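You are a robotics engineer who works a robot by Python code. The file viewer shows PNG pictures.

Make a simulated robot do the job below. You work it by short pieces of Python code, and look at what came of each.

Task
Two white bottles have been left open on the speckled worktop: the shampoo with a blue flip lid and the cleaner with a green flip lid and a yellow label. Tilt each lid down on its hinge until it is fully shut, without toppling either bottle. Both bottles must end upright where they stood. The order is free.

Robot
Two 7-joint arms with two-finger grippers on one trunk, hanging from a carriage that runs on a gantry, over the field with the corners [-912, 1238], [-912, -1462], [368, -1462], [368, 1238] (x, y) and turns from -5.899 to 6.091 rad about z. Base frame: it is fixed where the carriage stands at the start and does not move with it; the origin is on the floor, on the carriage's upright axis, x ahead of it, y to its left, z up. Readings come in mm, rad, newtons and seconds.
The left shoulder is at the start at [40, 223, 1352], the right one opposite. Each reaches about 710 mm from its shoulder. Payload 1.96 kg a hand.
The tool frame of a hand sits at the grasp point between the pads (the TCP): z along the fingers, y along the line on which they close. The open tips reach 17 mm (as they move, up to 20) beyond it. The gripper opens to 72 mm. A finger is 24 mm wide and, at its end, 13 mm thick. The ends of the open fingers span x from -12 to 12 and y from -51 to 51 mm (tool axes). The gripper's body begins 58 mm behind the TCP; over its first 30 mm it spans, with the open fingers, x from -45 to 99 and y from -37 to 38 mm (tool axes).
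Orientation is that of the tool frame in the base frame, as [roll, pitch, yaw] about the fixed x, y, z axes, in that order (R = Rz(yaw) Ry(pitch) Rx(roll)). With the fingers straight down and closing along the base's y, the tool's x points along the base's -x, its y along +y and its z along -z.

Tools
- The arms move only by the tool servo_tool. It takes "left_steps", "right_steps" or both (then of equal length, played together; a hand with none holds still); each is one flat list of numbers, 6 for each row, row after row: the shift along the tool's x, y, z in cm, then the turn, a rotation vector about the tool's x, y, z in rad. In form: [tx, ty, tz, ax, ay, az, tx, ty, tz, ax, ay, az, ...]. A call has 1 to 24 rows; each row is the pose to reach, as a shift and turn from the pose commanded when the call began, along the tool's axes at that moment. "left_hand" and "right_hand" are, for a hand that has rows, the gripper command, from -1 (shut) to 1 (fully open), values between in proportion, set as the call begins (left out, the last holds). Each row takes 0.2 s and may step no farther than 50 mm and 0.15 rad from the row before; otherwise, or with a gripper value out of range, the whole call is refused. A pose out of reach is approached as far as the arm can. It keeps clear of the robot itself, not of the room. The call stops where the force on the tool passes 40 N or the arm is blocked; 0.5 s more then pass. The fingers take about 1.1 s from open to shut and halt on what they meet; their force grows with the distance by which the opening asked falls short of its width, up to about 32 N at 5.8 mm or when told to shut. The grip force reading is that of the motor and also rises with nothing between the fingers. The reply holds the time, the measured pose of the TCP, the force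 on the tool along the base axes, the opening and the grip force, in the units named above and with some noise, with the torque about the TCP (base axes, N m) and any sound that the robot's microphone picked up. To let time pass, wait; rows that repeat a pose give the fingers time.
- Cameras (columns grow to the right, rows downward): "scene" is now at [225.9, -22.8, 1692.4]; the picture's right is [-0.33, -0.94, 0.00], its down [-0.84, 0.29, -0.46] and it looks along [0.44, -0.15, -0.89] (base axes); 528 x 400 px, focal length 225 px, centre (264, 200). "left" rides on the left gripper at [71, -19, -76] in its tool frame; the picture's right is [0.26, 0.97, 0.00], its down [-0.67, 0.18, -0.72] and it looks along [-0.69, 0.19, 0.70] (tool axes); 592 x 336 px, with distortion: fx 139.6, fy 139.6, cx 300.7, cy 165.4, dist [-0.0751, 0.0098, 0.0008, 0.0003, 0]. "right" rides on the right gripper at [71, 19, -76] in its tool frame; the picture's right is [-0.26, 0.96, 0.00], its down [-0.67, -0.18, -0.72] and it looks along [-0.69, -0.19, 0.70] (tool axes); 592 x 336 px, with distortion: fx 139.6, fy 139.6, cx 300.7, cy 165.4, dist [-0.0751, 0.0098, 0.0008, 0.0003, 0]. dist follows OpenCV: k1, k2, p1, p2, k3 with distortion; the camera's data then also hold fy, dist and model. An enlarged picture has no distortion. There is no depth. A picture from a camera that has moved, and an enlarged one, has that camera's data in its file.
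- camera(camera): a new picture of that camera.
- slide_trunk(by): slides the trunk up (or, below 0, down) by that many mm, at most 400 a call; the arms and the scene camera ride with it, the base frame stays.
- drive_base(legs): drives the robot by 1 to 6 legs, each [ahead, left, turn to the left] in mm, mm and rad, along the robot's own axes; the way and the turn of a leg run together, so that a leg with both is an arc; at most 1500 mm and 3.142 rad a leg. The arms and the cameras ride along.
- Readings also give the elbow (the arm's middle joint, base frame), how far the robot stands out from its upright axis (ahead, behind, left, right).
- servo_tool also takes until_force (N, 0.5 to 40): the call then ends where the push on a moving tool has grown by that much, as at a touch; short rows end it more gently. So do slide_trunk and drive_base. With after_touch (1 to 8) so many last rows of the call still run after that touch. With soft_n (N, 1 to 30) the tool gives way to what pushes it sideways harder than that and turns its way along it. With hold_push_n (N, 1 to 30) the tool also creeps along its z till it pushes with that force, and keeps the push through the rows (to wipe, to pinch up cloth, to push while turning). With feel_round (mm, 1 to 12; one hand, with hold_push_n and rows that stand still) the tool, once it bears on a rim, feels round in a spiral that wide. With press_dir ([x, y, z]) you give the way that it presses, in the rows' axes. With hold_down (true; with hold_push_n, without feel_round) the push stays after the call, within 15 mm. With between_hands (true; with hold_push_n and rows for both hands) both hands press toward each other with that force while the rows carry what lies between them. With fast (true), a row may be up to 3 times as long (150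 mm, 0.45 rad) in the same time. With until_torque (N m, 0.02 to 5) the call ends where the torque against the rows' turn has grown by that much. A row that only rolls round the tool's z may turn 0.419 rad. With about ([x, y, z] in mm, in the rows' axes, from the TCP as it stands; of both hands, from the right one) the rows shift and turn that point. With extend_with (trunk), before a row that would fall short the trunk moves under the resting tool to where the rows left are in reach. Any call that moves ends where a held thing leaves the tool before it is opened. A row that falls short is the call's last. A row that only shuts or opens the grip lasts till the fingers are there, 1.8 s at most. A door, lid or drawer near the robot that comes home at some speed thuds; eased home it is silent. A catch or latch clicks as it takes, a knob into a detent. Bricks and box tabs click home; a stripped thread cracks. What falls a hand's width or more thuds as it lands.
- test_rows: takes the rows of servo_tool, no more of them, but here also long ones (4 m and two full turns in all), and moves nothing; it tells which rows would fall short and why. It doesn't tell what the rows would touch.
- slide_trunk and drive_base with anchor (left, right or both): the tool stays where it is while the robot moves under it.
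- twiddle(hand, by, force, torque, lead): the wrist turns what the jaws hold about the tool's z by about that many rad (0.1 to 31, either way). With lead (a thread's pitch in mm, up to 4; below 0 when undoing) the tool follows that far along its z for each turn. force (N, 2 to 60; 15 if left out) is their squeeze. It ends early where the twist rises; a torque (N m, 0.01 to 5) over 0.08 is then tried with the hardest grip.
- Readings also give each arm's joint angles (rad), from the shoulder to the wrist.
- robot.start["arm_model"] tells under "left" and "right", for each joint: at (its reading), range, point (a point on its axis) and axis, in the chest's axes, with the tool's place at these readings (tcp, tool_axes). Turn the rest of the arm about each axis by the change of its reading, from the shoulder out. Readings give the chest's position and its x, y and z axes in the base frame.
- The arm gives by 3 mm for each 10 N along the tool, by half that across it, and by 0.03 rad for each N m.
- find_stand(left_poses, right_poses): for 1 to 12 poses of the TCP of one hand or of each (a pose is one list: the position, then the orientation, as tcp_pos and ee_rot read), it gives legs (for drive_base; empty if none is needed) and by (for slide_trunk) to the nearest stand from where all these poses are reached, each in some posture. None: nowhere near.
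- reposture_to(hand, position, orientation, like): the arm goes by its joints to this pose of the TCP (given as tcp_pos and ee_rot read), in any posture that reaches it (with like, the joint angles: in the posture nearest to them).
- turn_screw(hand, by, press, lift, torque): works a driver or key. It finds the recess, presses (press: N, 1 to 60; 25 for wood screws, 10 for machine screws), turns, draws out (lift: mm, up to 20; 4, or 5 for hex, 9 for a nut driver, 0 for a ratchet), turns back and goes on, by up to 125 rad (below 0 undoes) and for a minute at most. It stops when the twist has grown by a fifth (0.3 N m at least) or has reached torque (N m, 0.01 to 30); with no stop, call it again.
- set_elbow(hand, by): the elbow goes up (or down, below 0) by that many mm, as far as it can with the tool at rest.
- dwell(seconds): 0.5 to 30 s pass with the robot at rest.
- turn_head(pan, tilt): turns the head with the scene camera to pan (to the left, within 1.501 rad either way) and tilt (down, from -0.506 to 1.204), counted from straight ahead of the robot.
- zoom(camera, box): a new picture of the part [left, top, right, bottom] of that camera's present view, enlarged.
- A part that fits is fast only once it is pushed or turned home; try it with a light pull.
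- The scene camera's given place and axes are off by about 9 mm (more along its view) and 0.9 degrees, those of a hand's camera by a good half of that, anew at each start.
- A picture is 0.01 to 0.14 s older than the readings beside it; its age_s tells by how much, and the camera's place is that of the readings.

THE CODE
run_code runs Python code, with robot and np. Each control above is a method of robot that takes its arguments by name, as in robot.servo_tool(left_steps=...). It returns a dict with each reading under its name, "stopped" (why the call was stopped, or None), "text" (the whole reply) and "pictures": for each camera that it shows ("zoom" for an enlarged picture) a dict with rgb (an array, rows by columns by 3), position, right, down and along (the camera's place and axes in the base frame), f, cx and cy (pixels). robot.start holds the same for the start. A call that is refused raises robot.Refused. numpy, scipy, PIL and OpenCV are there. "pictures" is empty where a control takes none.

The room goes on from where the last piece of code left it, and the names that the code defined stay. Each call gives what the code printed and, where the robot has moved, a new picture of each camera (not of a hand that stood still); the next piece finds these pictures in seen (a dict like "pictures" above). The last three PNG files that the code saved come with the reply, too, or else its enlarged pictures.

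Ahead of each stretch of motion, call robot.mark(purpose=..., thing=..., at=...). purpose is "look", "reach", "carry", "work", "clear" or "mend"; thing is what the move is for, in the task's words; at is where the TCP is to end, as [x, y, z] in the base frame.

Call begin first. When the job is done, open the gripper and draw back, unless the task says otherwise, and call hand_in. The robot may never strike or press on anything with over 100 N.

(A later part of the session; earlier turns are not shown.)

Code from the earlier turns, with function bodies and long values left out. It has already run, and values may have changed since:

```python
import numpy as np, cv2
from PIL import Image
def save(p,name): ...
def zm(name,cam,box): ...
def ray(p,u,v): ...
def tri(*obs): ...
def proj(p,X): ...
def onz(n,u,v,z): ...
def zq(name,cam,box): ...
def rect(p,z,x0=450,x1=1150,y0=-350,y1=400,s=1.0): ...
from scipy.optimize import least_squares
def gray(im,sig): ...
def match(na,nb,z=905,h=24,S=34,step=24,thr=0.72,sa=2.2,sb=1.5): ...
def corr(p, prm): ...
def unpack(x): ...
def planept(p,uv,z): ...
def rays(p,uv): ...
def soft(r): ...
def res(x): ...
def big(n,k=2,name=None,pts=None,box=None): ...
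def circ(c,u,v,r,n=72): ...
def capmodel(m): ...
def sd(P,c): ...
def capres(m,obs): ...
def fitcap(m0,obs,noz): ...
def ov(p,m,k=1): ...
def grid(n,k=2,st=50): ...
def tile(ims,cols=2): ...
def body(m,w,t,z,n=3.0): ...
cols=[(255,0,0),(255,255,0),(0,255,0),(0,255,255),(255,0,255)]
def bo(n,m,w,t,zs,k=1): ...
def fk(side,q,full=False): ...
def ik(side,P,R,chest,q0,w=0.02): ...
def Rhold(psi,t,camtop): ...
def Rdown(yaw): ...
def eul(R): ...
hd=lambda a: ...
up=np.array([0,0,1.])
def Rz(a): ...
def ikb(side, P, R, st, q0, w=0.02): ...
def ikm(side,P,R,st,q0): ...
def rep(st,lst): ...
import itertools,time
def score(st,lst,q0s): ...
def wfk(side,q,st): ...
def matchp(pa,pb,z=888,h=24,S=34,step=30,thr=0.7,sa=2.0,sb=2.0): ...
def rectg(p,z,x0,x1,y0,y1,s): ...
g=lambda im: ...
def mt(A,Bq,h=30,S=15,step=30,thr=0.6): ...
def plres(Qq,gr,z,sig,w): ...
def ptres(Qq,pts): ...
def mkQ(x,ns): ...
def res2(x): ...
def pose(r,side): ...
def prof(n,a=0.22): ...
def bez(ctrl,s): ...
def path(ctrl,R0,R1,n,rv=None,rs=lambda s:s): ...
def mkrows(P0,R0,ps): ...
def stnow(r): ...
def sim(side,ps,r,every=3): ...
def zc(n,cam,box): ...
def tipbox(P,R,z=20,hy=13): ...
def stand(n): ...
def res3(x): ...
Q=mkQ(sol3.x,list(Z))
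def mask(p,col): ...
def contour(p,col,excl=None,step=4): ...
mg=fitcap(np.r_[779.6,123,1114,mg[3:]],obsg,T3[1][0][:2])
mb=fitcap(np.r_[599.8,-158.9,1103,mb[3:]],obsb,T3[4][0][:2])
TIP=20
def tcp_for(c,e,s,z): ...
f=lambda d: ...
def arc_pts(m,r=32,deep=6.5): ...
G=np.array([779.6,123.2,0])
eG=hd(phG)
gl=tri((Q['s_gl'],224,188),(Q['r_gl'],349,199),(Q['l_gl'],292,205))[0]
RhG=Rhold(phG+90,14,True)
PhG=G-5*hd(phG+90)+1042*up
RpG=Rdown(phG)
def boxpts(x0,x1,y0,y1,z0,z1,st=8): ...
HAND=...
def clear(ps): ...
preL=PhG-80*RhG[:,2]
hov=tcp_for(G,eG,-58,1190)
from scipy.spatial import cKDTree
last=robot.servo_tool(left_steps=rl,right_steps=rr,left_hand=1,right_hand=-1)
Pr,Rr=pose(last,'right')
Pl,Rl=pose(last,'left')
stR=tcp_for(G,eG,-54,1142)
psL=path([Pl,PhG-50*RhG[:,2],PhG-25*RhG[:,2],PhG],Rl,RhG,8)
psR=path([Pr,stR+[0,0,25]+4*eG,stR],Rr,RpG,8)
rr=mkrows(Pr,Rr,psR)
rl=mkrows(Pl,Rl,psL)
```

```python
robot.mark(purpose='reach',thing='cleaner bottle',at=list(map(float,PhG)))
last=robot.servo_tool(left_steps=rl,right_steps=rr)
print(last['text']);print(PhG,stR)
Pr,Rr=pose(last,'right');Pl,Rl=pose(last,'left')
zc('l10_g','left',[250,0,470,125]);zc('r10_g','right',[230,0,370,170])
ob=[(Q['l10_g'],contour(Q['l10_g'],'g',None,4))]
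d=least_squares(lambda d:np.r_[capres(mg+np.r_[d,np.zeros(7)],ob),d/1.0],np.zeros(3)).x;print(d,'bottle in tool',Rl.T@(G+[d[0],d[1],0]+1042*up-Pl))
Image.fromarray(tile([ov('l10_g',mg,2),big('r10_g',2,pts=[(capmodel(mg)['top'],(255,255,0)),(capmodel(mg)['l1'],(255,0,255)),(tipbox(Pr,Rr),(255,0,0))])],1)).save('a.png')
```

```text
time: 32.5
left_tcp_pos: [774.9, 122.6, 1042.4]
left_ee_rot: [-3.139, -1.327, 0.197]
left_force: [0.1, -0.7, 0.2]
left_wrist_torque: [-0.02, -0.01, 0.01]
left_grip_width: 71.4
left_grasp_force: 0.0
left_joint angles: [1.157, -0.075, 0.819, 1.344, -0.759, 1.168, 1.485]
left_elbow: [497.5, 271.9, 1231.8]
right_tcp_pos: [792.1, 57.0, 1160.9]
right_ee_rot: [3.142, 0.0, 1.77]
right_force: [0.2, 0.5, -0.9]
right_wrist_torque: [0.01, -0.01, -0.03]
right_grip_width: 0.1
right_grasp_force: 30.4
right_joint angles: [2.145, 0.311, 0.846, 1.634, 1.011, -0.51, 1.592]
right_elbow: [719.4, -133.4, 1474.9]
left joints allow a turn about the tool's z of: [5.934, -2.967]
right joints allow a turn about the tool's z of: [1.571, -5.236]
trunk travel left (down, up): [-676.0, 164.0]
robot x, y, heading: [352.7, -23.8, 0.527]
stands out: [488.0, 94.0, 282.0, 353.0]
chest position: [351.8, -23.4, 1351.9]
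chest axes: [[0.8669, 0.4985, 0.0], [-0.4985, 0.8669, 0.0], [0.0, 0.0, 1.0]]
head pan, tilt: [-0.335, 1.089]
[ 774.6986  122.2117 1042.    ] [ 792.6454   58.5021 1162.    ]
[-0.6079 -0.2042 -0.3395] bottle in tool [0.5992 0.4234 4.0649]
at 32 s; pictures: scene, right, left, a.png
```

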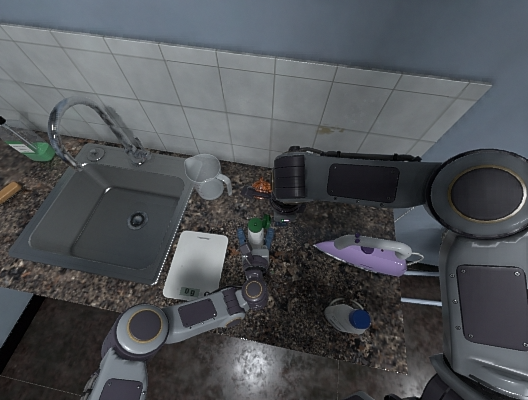

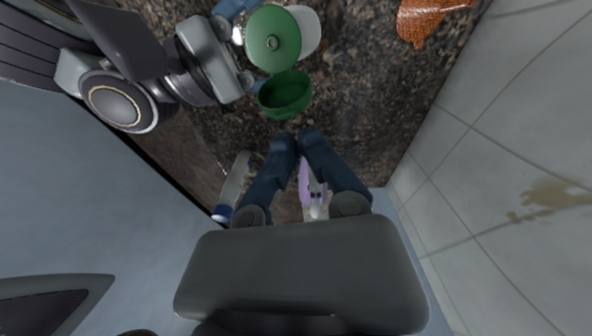

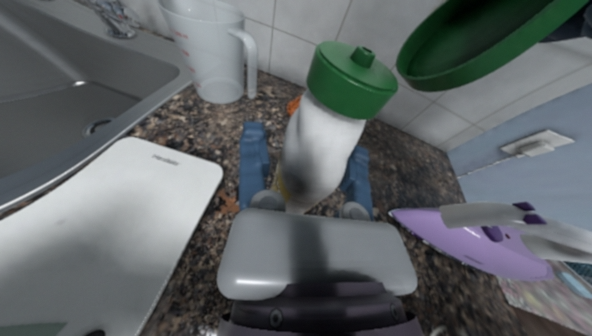

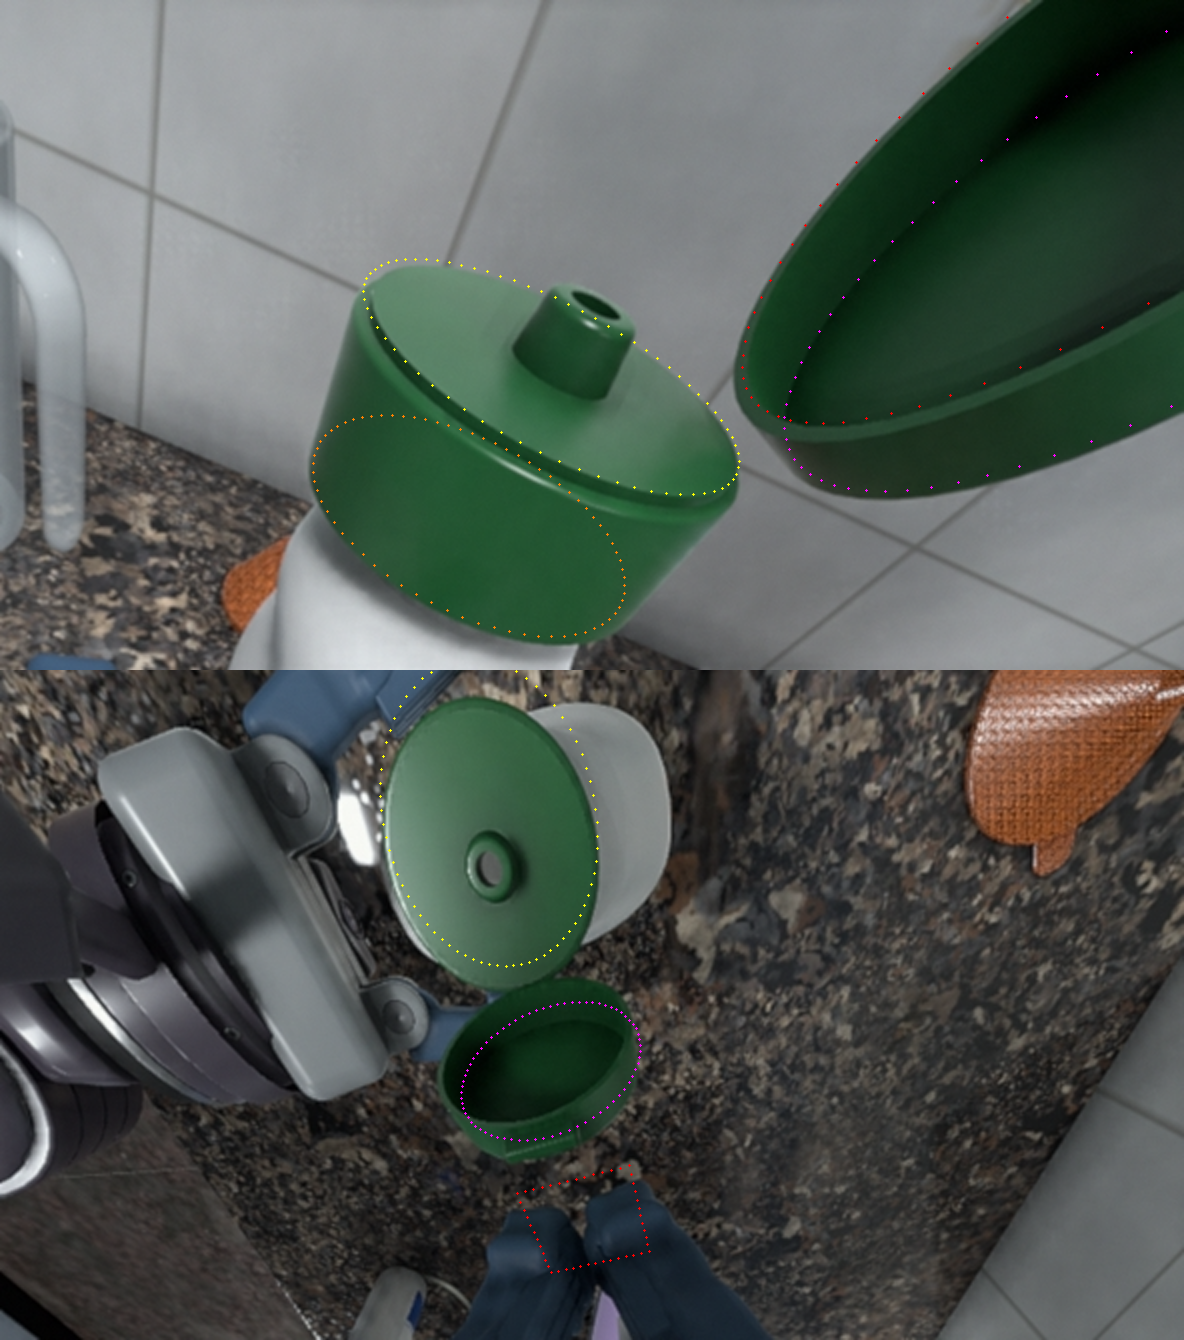

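```python
robot.mark(purpose='reach',thing='cleaner bottle',at=list(map(float,PhG)))
last=robot.servo_tool(left_steps=[0,0.04,0,0,0,0]*4,left_hand=2*40/72-1)
print(last['text'])
Pl,Rl=pose(last,'left')
zc('l11_g','left',[250,0,470,125])
ob=[(Q['l11_g'],contour(Q['l11_g'],'g',None,4))]
d2=least_squares(lambda d:np.r_[capres(mg+np.r_[d,np.zeros(7)],ob),d/1.0],np.zeros(3)).x;print(d2)
```

```text
time: 34.0
left_tcp_pos: [774.6, 122.6, 1042.2]
left_ee_rot: [-3.132, -1.326, 0.189]
left_force: [0.3, -0.1, 0.3]
left_mean force: [0.3, -0.9, 0.2]
left_wrist_torque: [0.05, -0.01, 0.02]
left_grip_width: 44.7
left_grasp_force: 19.3
left_joint angles: [1.154, -0.077, 0.817, 1.337, -0.757, 1.166, 1.485]
left_elbow: [494.2, 269.7, 1231.2]
right_tcp_pos: [792.1, 56.9, 1160.9]
right_ee_rot: [3.142, 0.0, 1.77]
right_force: [-0.2, 0.1, -0.9]
right_mean force: [-0.01, -0.2, 0.09]
right_wrist_torque: [0.02, -0.01, 0.0]
right_grip_width: 0.1
right_grasp_force: 30.6
right_joint angles: [2.147, 0.311, 0.846, 1.634, 1.011, -0.51, 1.592]
right_elbow: [719.4, -133.4, 1474.9]
left joints allow a turn about the tool's z of: [5.934, -2.967]
trunk travel left (down, up): [-676.0, 164.0]
robot x, y, heading: [352.7, -23.8, 0.527]
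stands out: [488.0, 94.0, 282.0, 353.0]
chest position: [351.8, -23.4, 1351.9]
chest axes: [[0.8669, 0.4985, 0.0], [-0.4985, 0.8669, -0.0001], [0.0, 0.0001, 1.0]]
head pan, tilt: [-0.335, 1.089]
[-1.0446 -0.9332 -1.3264]
at 34 s; pictures: scene, left, 084_zoom.png
```

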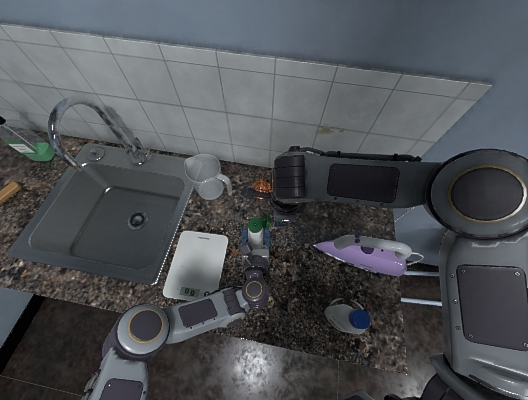

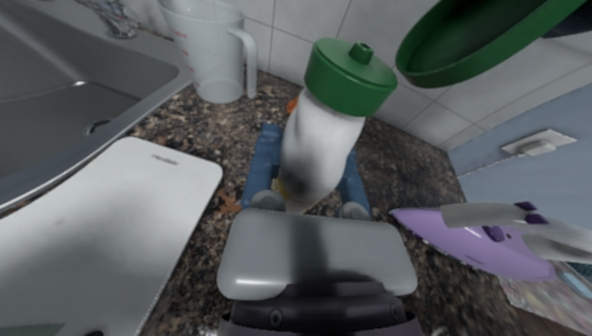

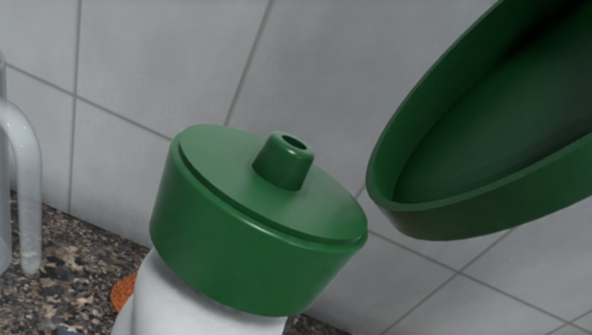

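```python
mg2=mg.copy();mg2[2]-=0.8
G2=G+[-0.5,-0.4,0]
ap=[(-50,1141.3),(-44,1141.8),(-38.5,1143)]+arc_pts(mg2,r=31)
print(np.round(ap,1).tolist(),len(ap))
Pr,Rr=pose(last,'right')
psR=[(tcp_for(G2,eG,s,z),Rr) for s,z in ap]
rr=mkrows(Pr,Rr,psR)
t=robot.test_rows(right_steps=rr);print(t['text'])
if 'every row' in t['text']:
    robot.mark(purpose='work',thing='green flip lid of the cleaner',at=list(map(float,tcp_for(G2,eG,ap[-1][0],1122.3))))
    last=robot.servo_tool(right_steps=rr,until_force=18)
    print(last['text'],last['stopped'])
    Pr,Rr=pose(last,'right');print('s',-(Pr-G2)@eG+12,'tip z',Pr[2]-TIP)
    zc('l12_g','left',[260,0,460,112]);Image.fromarray(big('l12_g',2)).save('a.png')
```

```text
[[-50.0, 1141.3], [-44.0, 1141.8], [-38.5, 1143.0], [-33.4, 1143.5], [-28.2, 1145.3], [-22.7, 1146.3], [-17.1, 1146.2], [-11.6, 1145.2], [-6.9, 1143.4], [-2.5, 1141.0], [1.0, 1138.3], [3.8, 1135.5], [6.2, 1132.4], [7.9, 1129.5], [9.0, 1127.3], [9.7, 1125.5], [10.3, 1123.9], [10.7, 1122.3], [10.7, 1121.0], [10.7, 1119.7], [10.7, 1118.4], [10.7, 1117.1], [10.7, 1115.8]] 23
max step [6.021 0.   ]
every row is in reach
time: 39.2
left_tcp_pos: [774.8, 122.4, 1042.2]
left_ee_rot: [-3.126, -1.325, 0.183]
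left_force: [0.1, -1.5, -0.3]
left_wrist_torque: [0.11, 0.03, 0.06]
left_grip_width: 44.7
left_grasp_force: 18.4
left_joint angles: [1.154, -0.079, 0.817, 1.337, -0.757, 1.168, 1.484]
left_elbow: [494.2, 269.7, 1231.2]
right_tcp_pos: [780.2, 120.3, 1143.6]
right_ee_rot: [3.14, -0.002, 1.77]
right_force: [-2.3, -0.8, 14.8]
right_wrist_torque: [-0.03, 0.04, -0.01]
right_grip_width: 0.1
right_grasp_force: 27.3
right_joint angles: [2.033, 0.084, 0.867, 1.396, 0.986, -0.56, 1.639]
right_elbow: [706.9, -75.9, 1453.6]
right joints allow a turn about the tool's z of: [1.571, -4.712]
trunk travel left (down, up): [-676.0, 164.0]
robot x, y, heading: [352.7, -23.8, 0.527]
stands out: [508.0, 94.0, 282.0, 293.0]
chest position: [352.1, -23.4, 1352.1]
chest axes: [[0.8669, 0.4985, 0.0003], [-0.4985, 0.8669, -0.0002], [-0.0004, 0.0, 1.0]]
head pan, tilt: [-0.335, 1.089]
heard: click None
s 9.331898989028652 tip z 1123.6
at 39 s; pictures: scene, right, a.png
```

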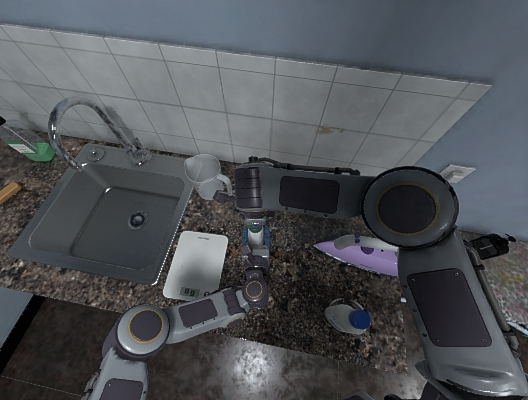

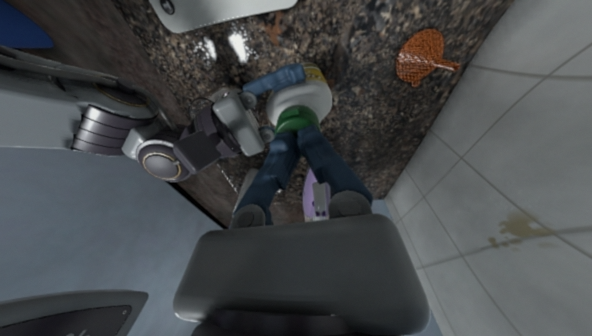

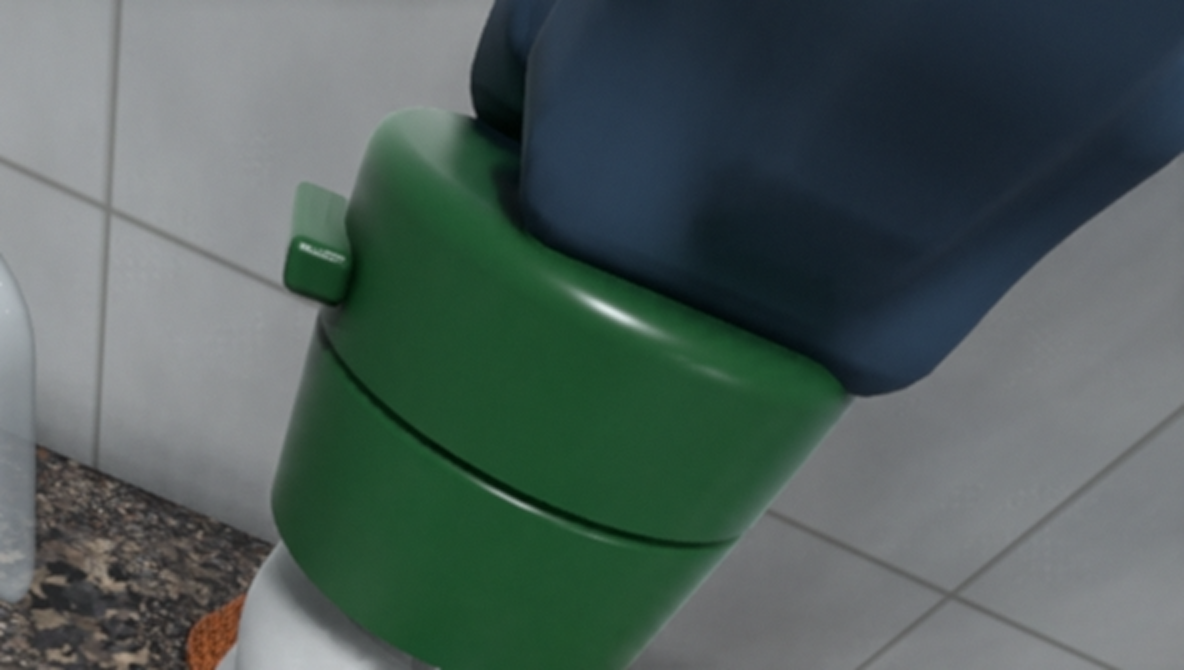

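```python
Pc=psR[-1][0]; Pr,Rr=pose(last,'right')
endR=np.array([760,20,1262.])
psR1=path([Pc,Pc+[0,0,55],Pc+[0,-10,110],endR],Rr,Rr,9)
rr=mkrows(Pc,Rr,psR1)
t=robot.test_rows(right_steps=rr);print(t['text'])
if 'every row' in t['text']:
    robot.mark(purpose='clear',thing='green flip lid of the cleaner',at=list(map(float,endR)))
    last=robot.servo_tool(right_steps=rr)
    print(last['text'])
    zc('l13_g','left',[260,0,460,112]);Image.fromarray(big('l13_g',2)).save('a.png')
Pl,Rl=pose(last,'left')
endL=np.array([665,135,1130.])
ctrl=[Pl,Pl-75*Rl[:,2],Pl-105*Rl[:,2]+[0,0,5],endL]
psL=[(Pl,Rl)]*3+path(ctrl,Rl,Rhold(0,24,True),10,rs=lambda s:max(0,(s-0.35)/0.65))
print(clear(psL).T)
rl=mkrows(Pl,Rl,psL);print(robot.test_rows(left_steps=rl)['text'])
```

```text
max step [29.297  0.   ]
every row is in reach
time: 41.4
left_tcp_pos: [774.5, 122.7, 1042.2]
left_ee_rot: [-3.129, -1.325, 0.188]
left_force: [-0.2, 0.1, -0.8]
left_wrist_torque: [0.06, 0.02, -0.02]
left_grip_width: 44.7
left_grasp_force: 19.3
left_joint angles: [1.154, -0.077, 0.817, 1.339, -0.757, 1.166, 1.485]
left_elbow: [494.2, 269.7, 1231.2]
right_tcp_pos: [761.9, 18.6, 1263.3]
right_ee_rot: [3.14, -0.002, 1.77]
right_force: [-0.6, 0.1, 0.2]
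right_wrist_torque: [0.01, 0.0, -0.03]
right_grip_width: 0.1
right_grasp_force: 30.8
right_joint angles: [2.454, 0.442, 0.925, 1.834, 1.171, -0.695, 1.599]
right_elbow: [688.4, -193.3, 1530.4]
right joints allow a turn about the tool's z of: [1.396, -5.061]
trunk travel left (down, up): [-676.0, 164.0]
robot x, y, heading: [352.7, -23.8, 0.527]
stands out: [471.0, 94.0, 282.0, 382.0]
chest position: [351.7, -23.4, 1352.0]
chest axes: [[0.8668, 0.4986, -0.0001], [-0.4986, 0.8668, 0.0], [0.0001, 0.0, 1.0]]
head pan, tilt: [-0.335, 1.089]
[[ 30.  30.  30.  30.  33.  36.  42.  52.  65.  81. 100. 115. 120.]
 [ 13.  13.  13.  13.  13.  13.  15.  28.  41.  53.  65.  75.  78.]
 [ 12.  12.  12.  12.  11.  12.  27.  43.  54.  62.  69.  74.  74.]]
max step [22.987  0.052]
every row is in reach
at 41 s; pictures: scene, right, a.png
```

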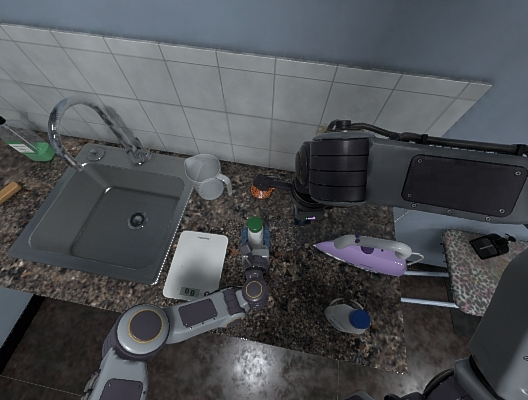

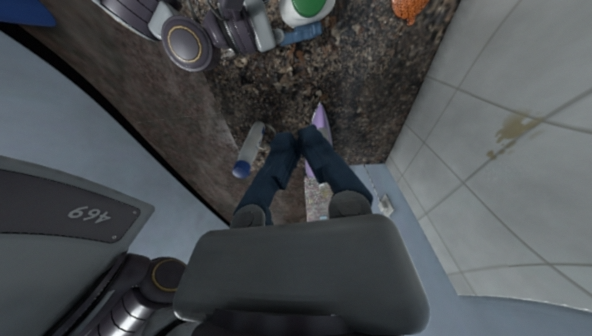

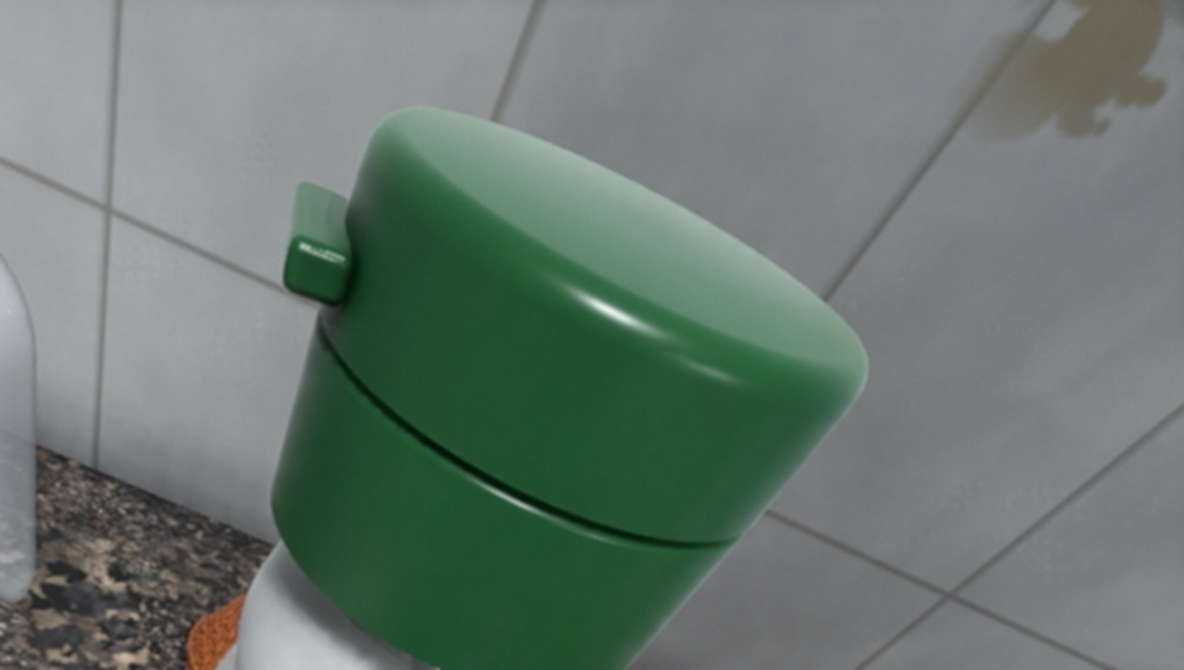

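```python
robot.mark(purpose='clear',thing='cleaner bottle',at=list(map(float,endL)))
last=robot.servo_tool(left_steps=rl,right_steps=[0.0]*len(rl),left_hand=1,right_hand=1)
print(last['text'])
zc('s14_g','scene',[220,205,300,265]);zc('s14_b','scene',[310,285,390,345]);zc('s14_all','scene',[150,140,420,345])
cl=lambda m:capmodel(np.r_[m[:6],0,m[7:]])['l1']
Image.fromarray(tile([big('s14_g',1,pts=[(body(mg,75,44,912),(255,0,0)),(cl(mg),(255,255,0))]),big('s14_b',1,pts=[(body(mb,73,42,912),(255,0,0)),(cl(mb),(255,255,0))])],2)).save('a.png')
Image.fromarray(big('s14_all',2,pts=[(circ(gl,[1,0,0],[0,1,0],35,24),(255,0,0))])).save('b.png')
```

```text
time: 45.8
left_tcp_pos: [665.1, 133.5, 1130.7]
left_ee_rot: [3.141, -1.151, -0.002]
left_force: [-0.2, 1.2, 0.2]
left_wrist_torque: [0.05, 0.05, -0.01]
left_grip_width: 72.0
left_grasp_force: 0.2
left_joint angles: [1.574, 0.178, 0.658, 2.203, -0.997, 1.311, 1.26]
left_elbow: [487.3, 344.4, 1331.9]
right_tcp_pos: [761.9, 18.5, 1263.2]
right_ee_rot: [3.142, 0.0, 1.77]
right_force: [-0.2, -0.4, 0.3]
right_wrist_torque: [-0.01, 0.03, 0.05]
right_grip_width: 71.5
right_grasp_force: 0.0
right_joint angles: [2.45, 0.442, 0.925, 1.836, 1.169, -0.693, 1.6]
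right_elbow: [690.7, -188.3, 1534.9]
left joints allow a turn about the tool's z of: [6.283, -3.491]
right joints allow a turn about the tool's z of: [1.396, -5.061]
trunk travel left (down, up): [-676.0, 164.0]
robot x, y, heading: [352.7, -23.8, 0.527]
stands out: [442.0, 94.0, 320.0, 382.0]
chest position: [352.3, -23.6, 1354.8]
chest axes: [[0.8669, 0.4985, 0.0], [-0.4985, 0.8669, 0.0], [0.0, 0.0, 1.0]]
head pan, tilt: [-0.335, 1.089]
at 46 s; pictures: scene, right, left, a.png, b.png
```

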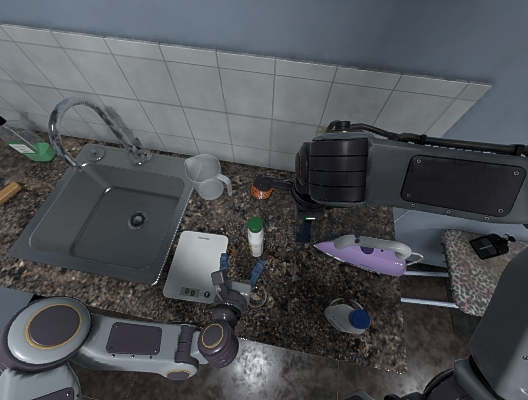

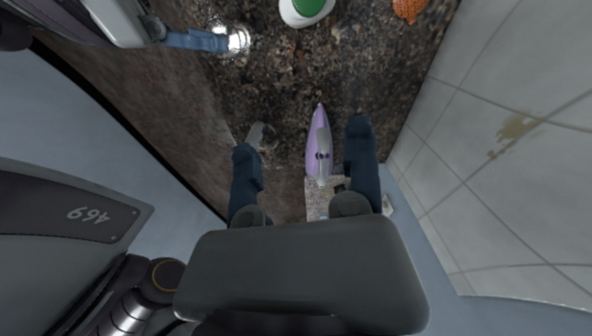

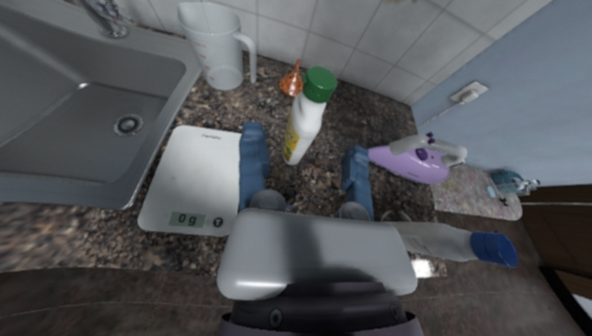

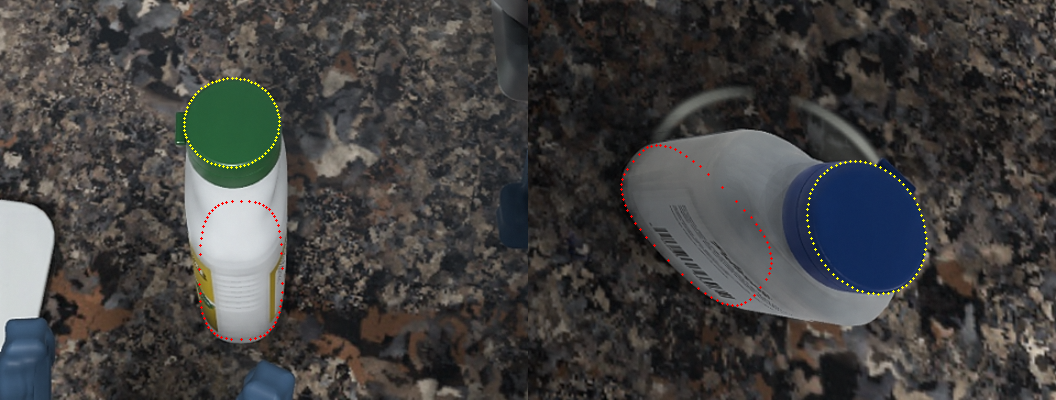

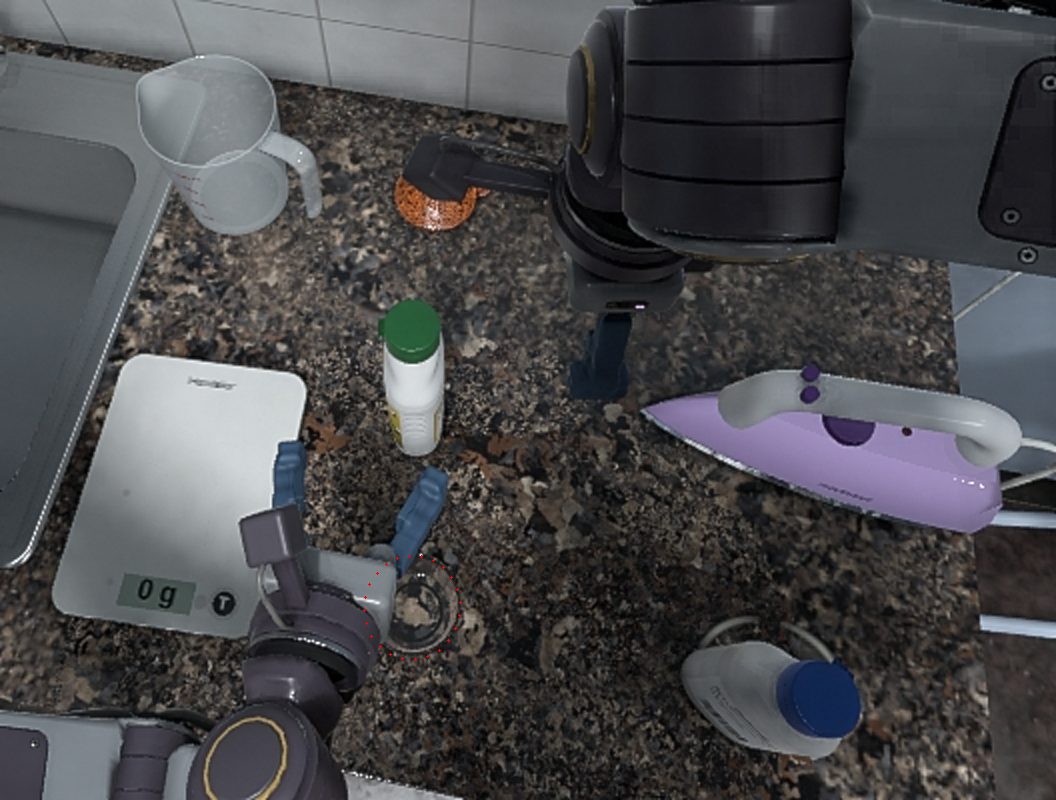

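Request:
hand_in()

```text
Handed in.
```

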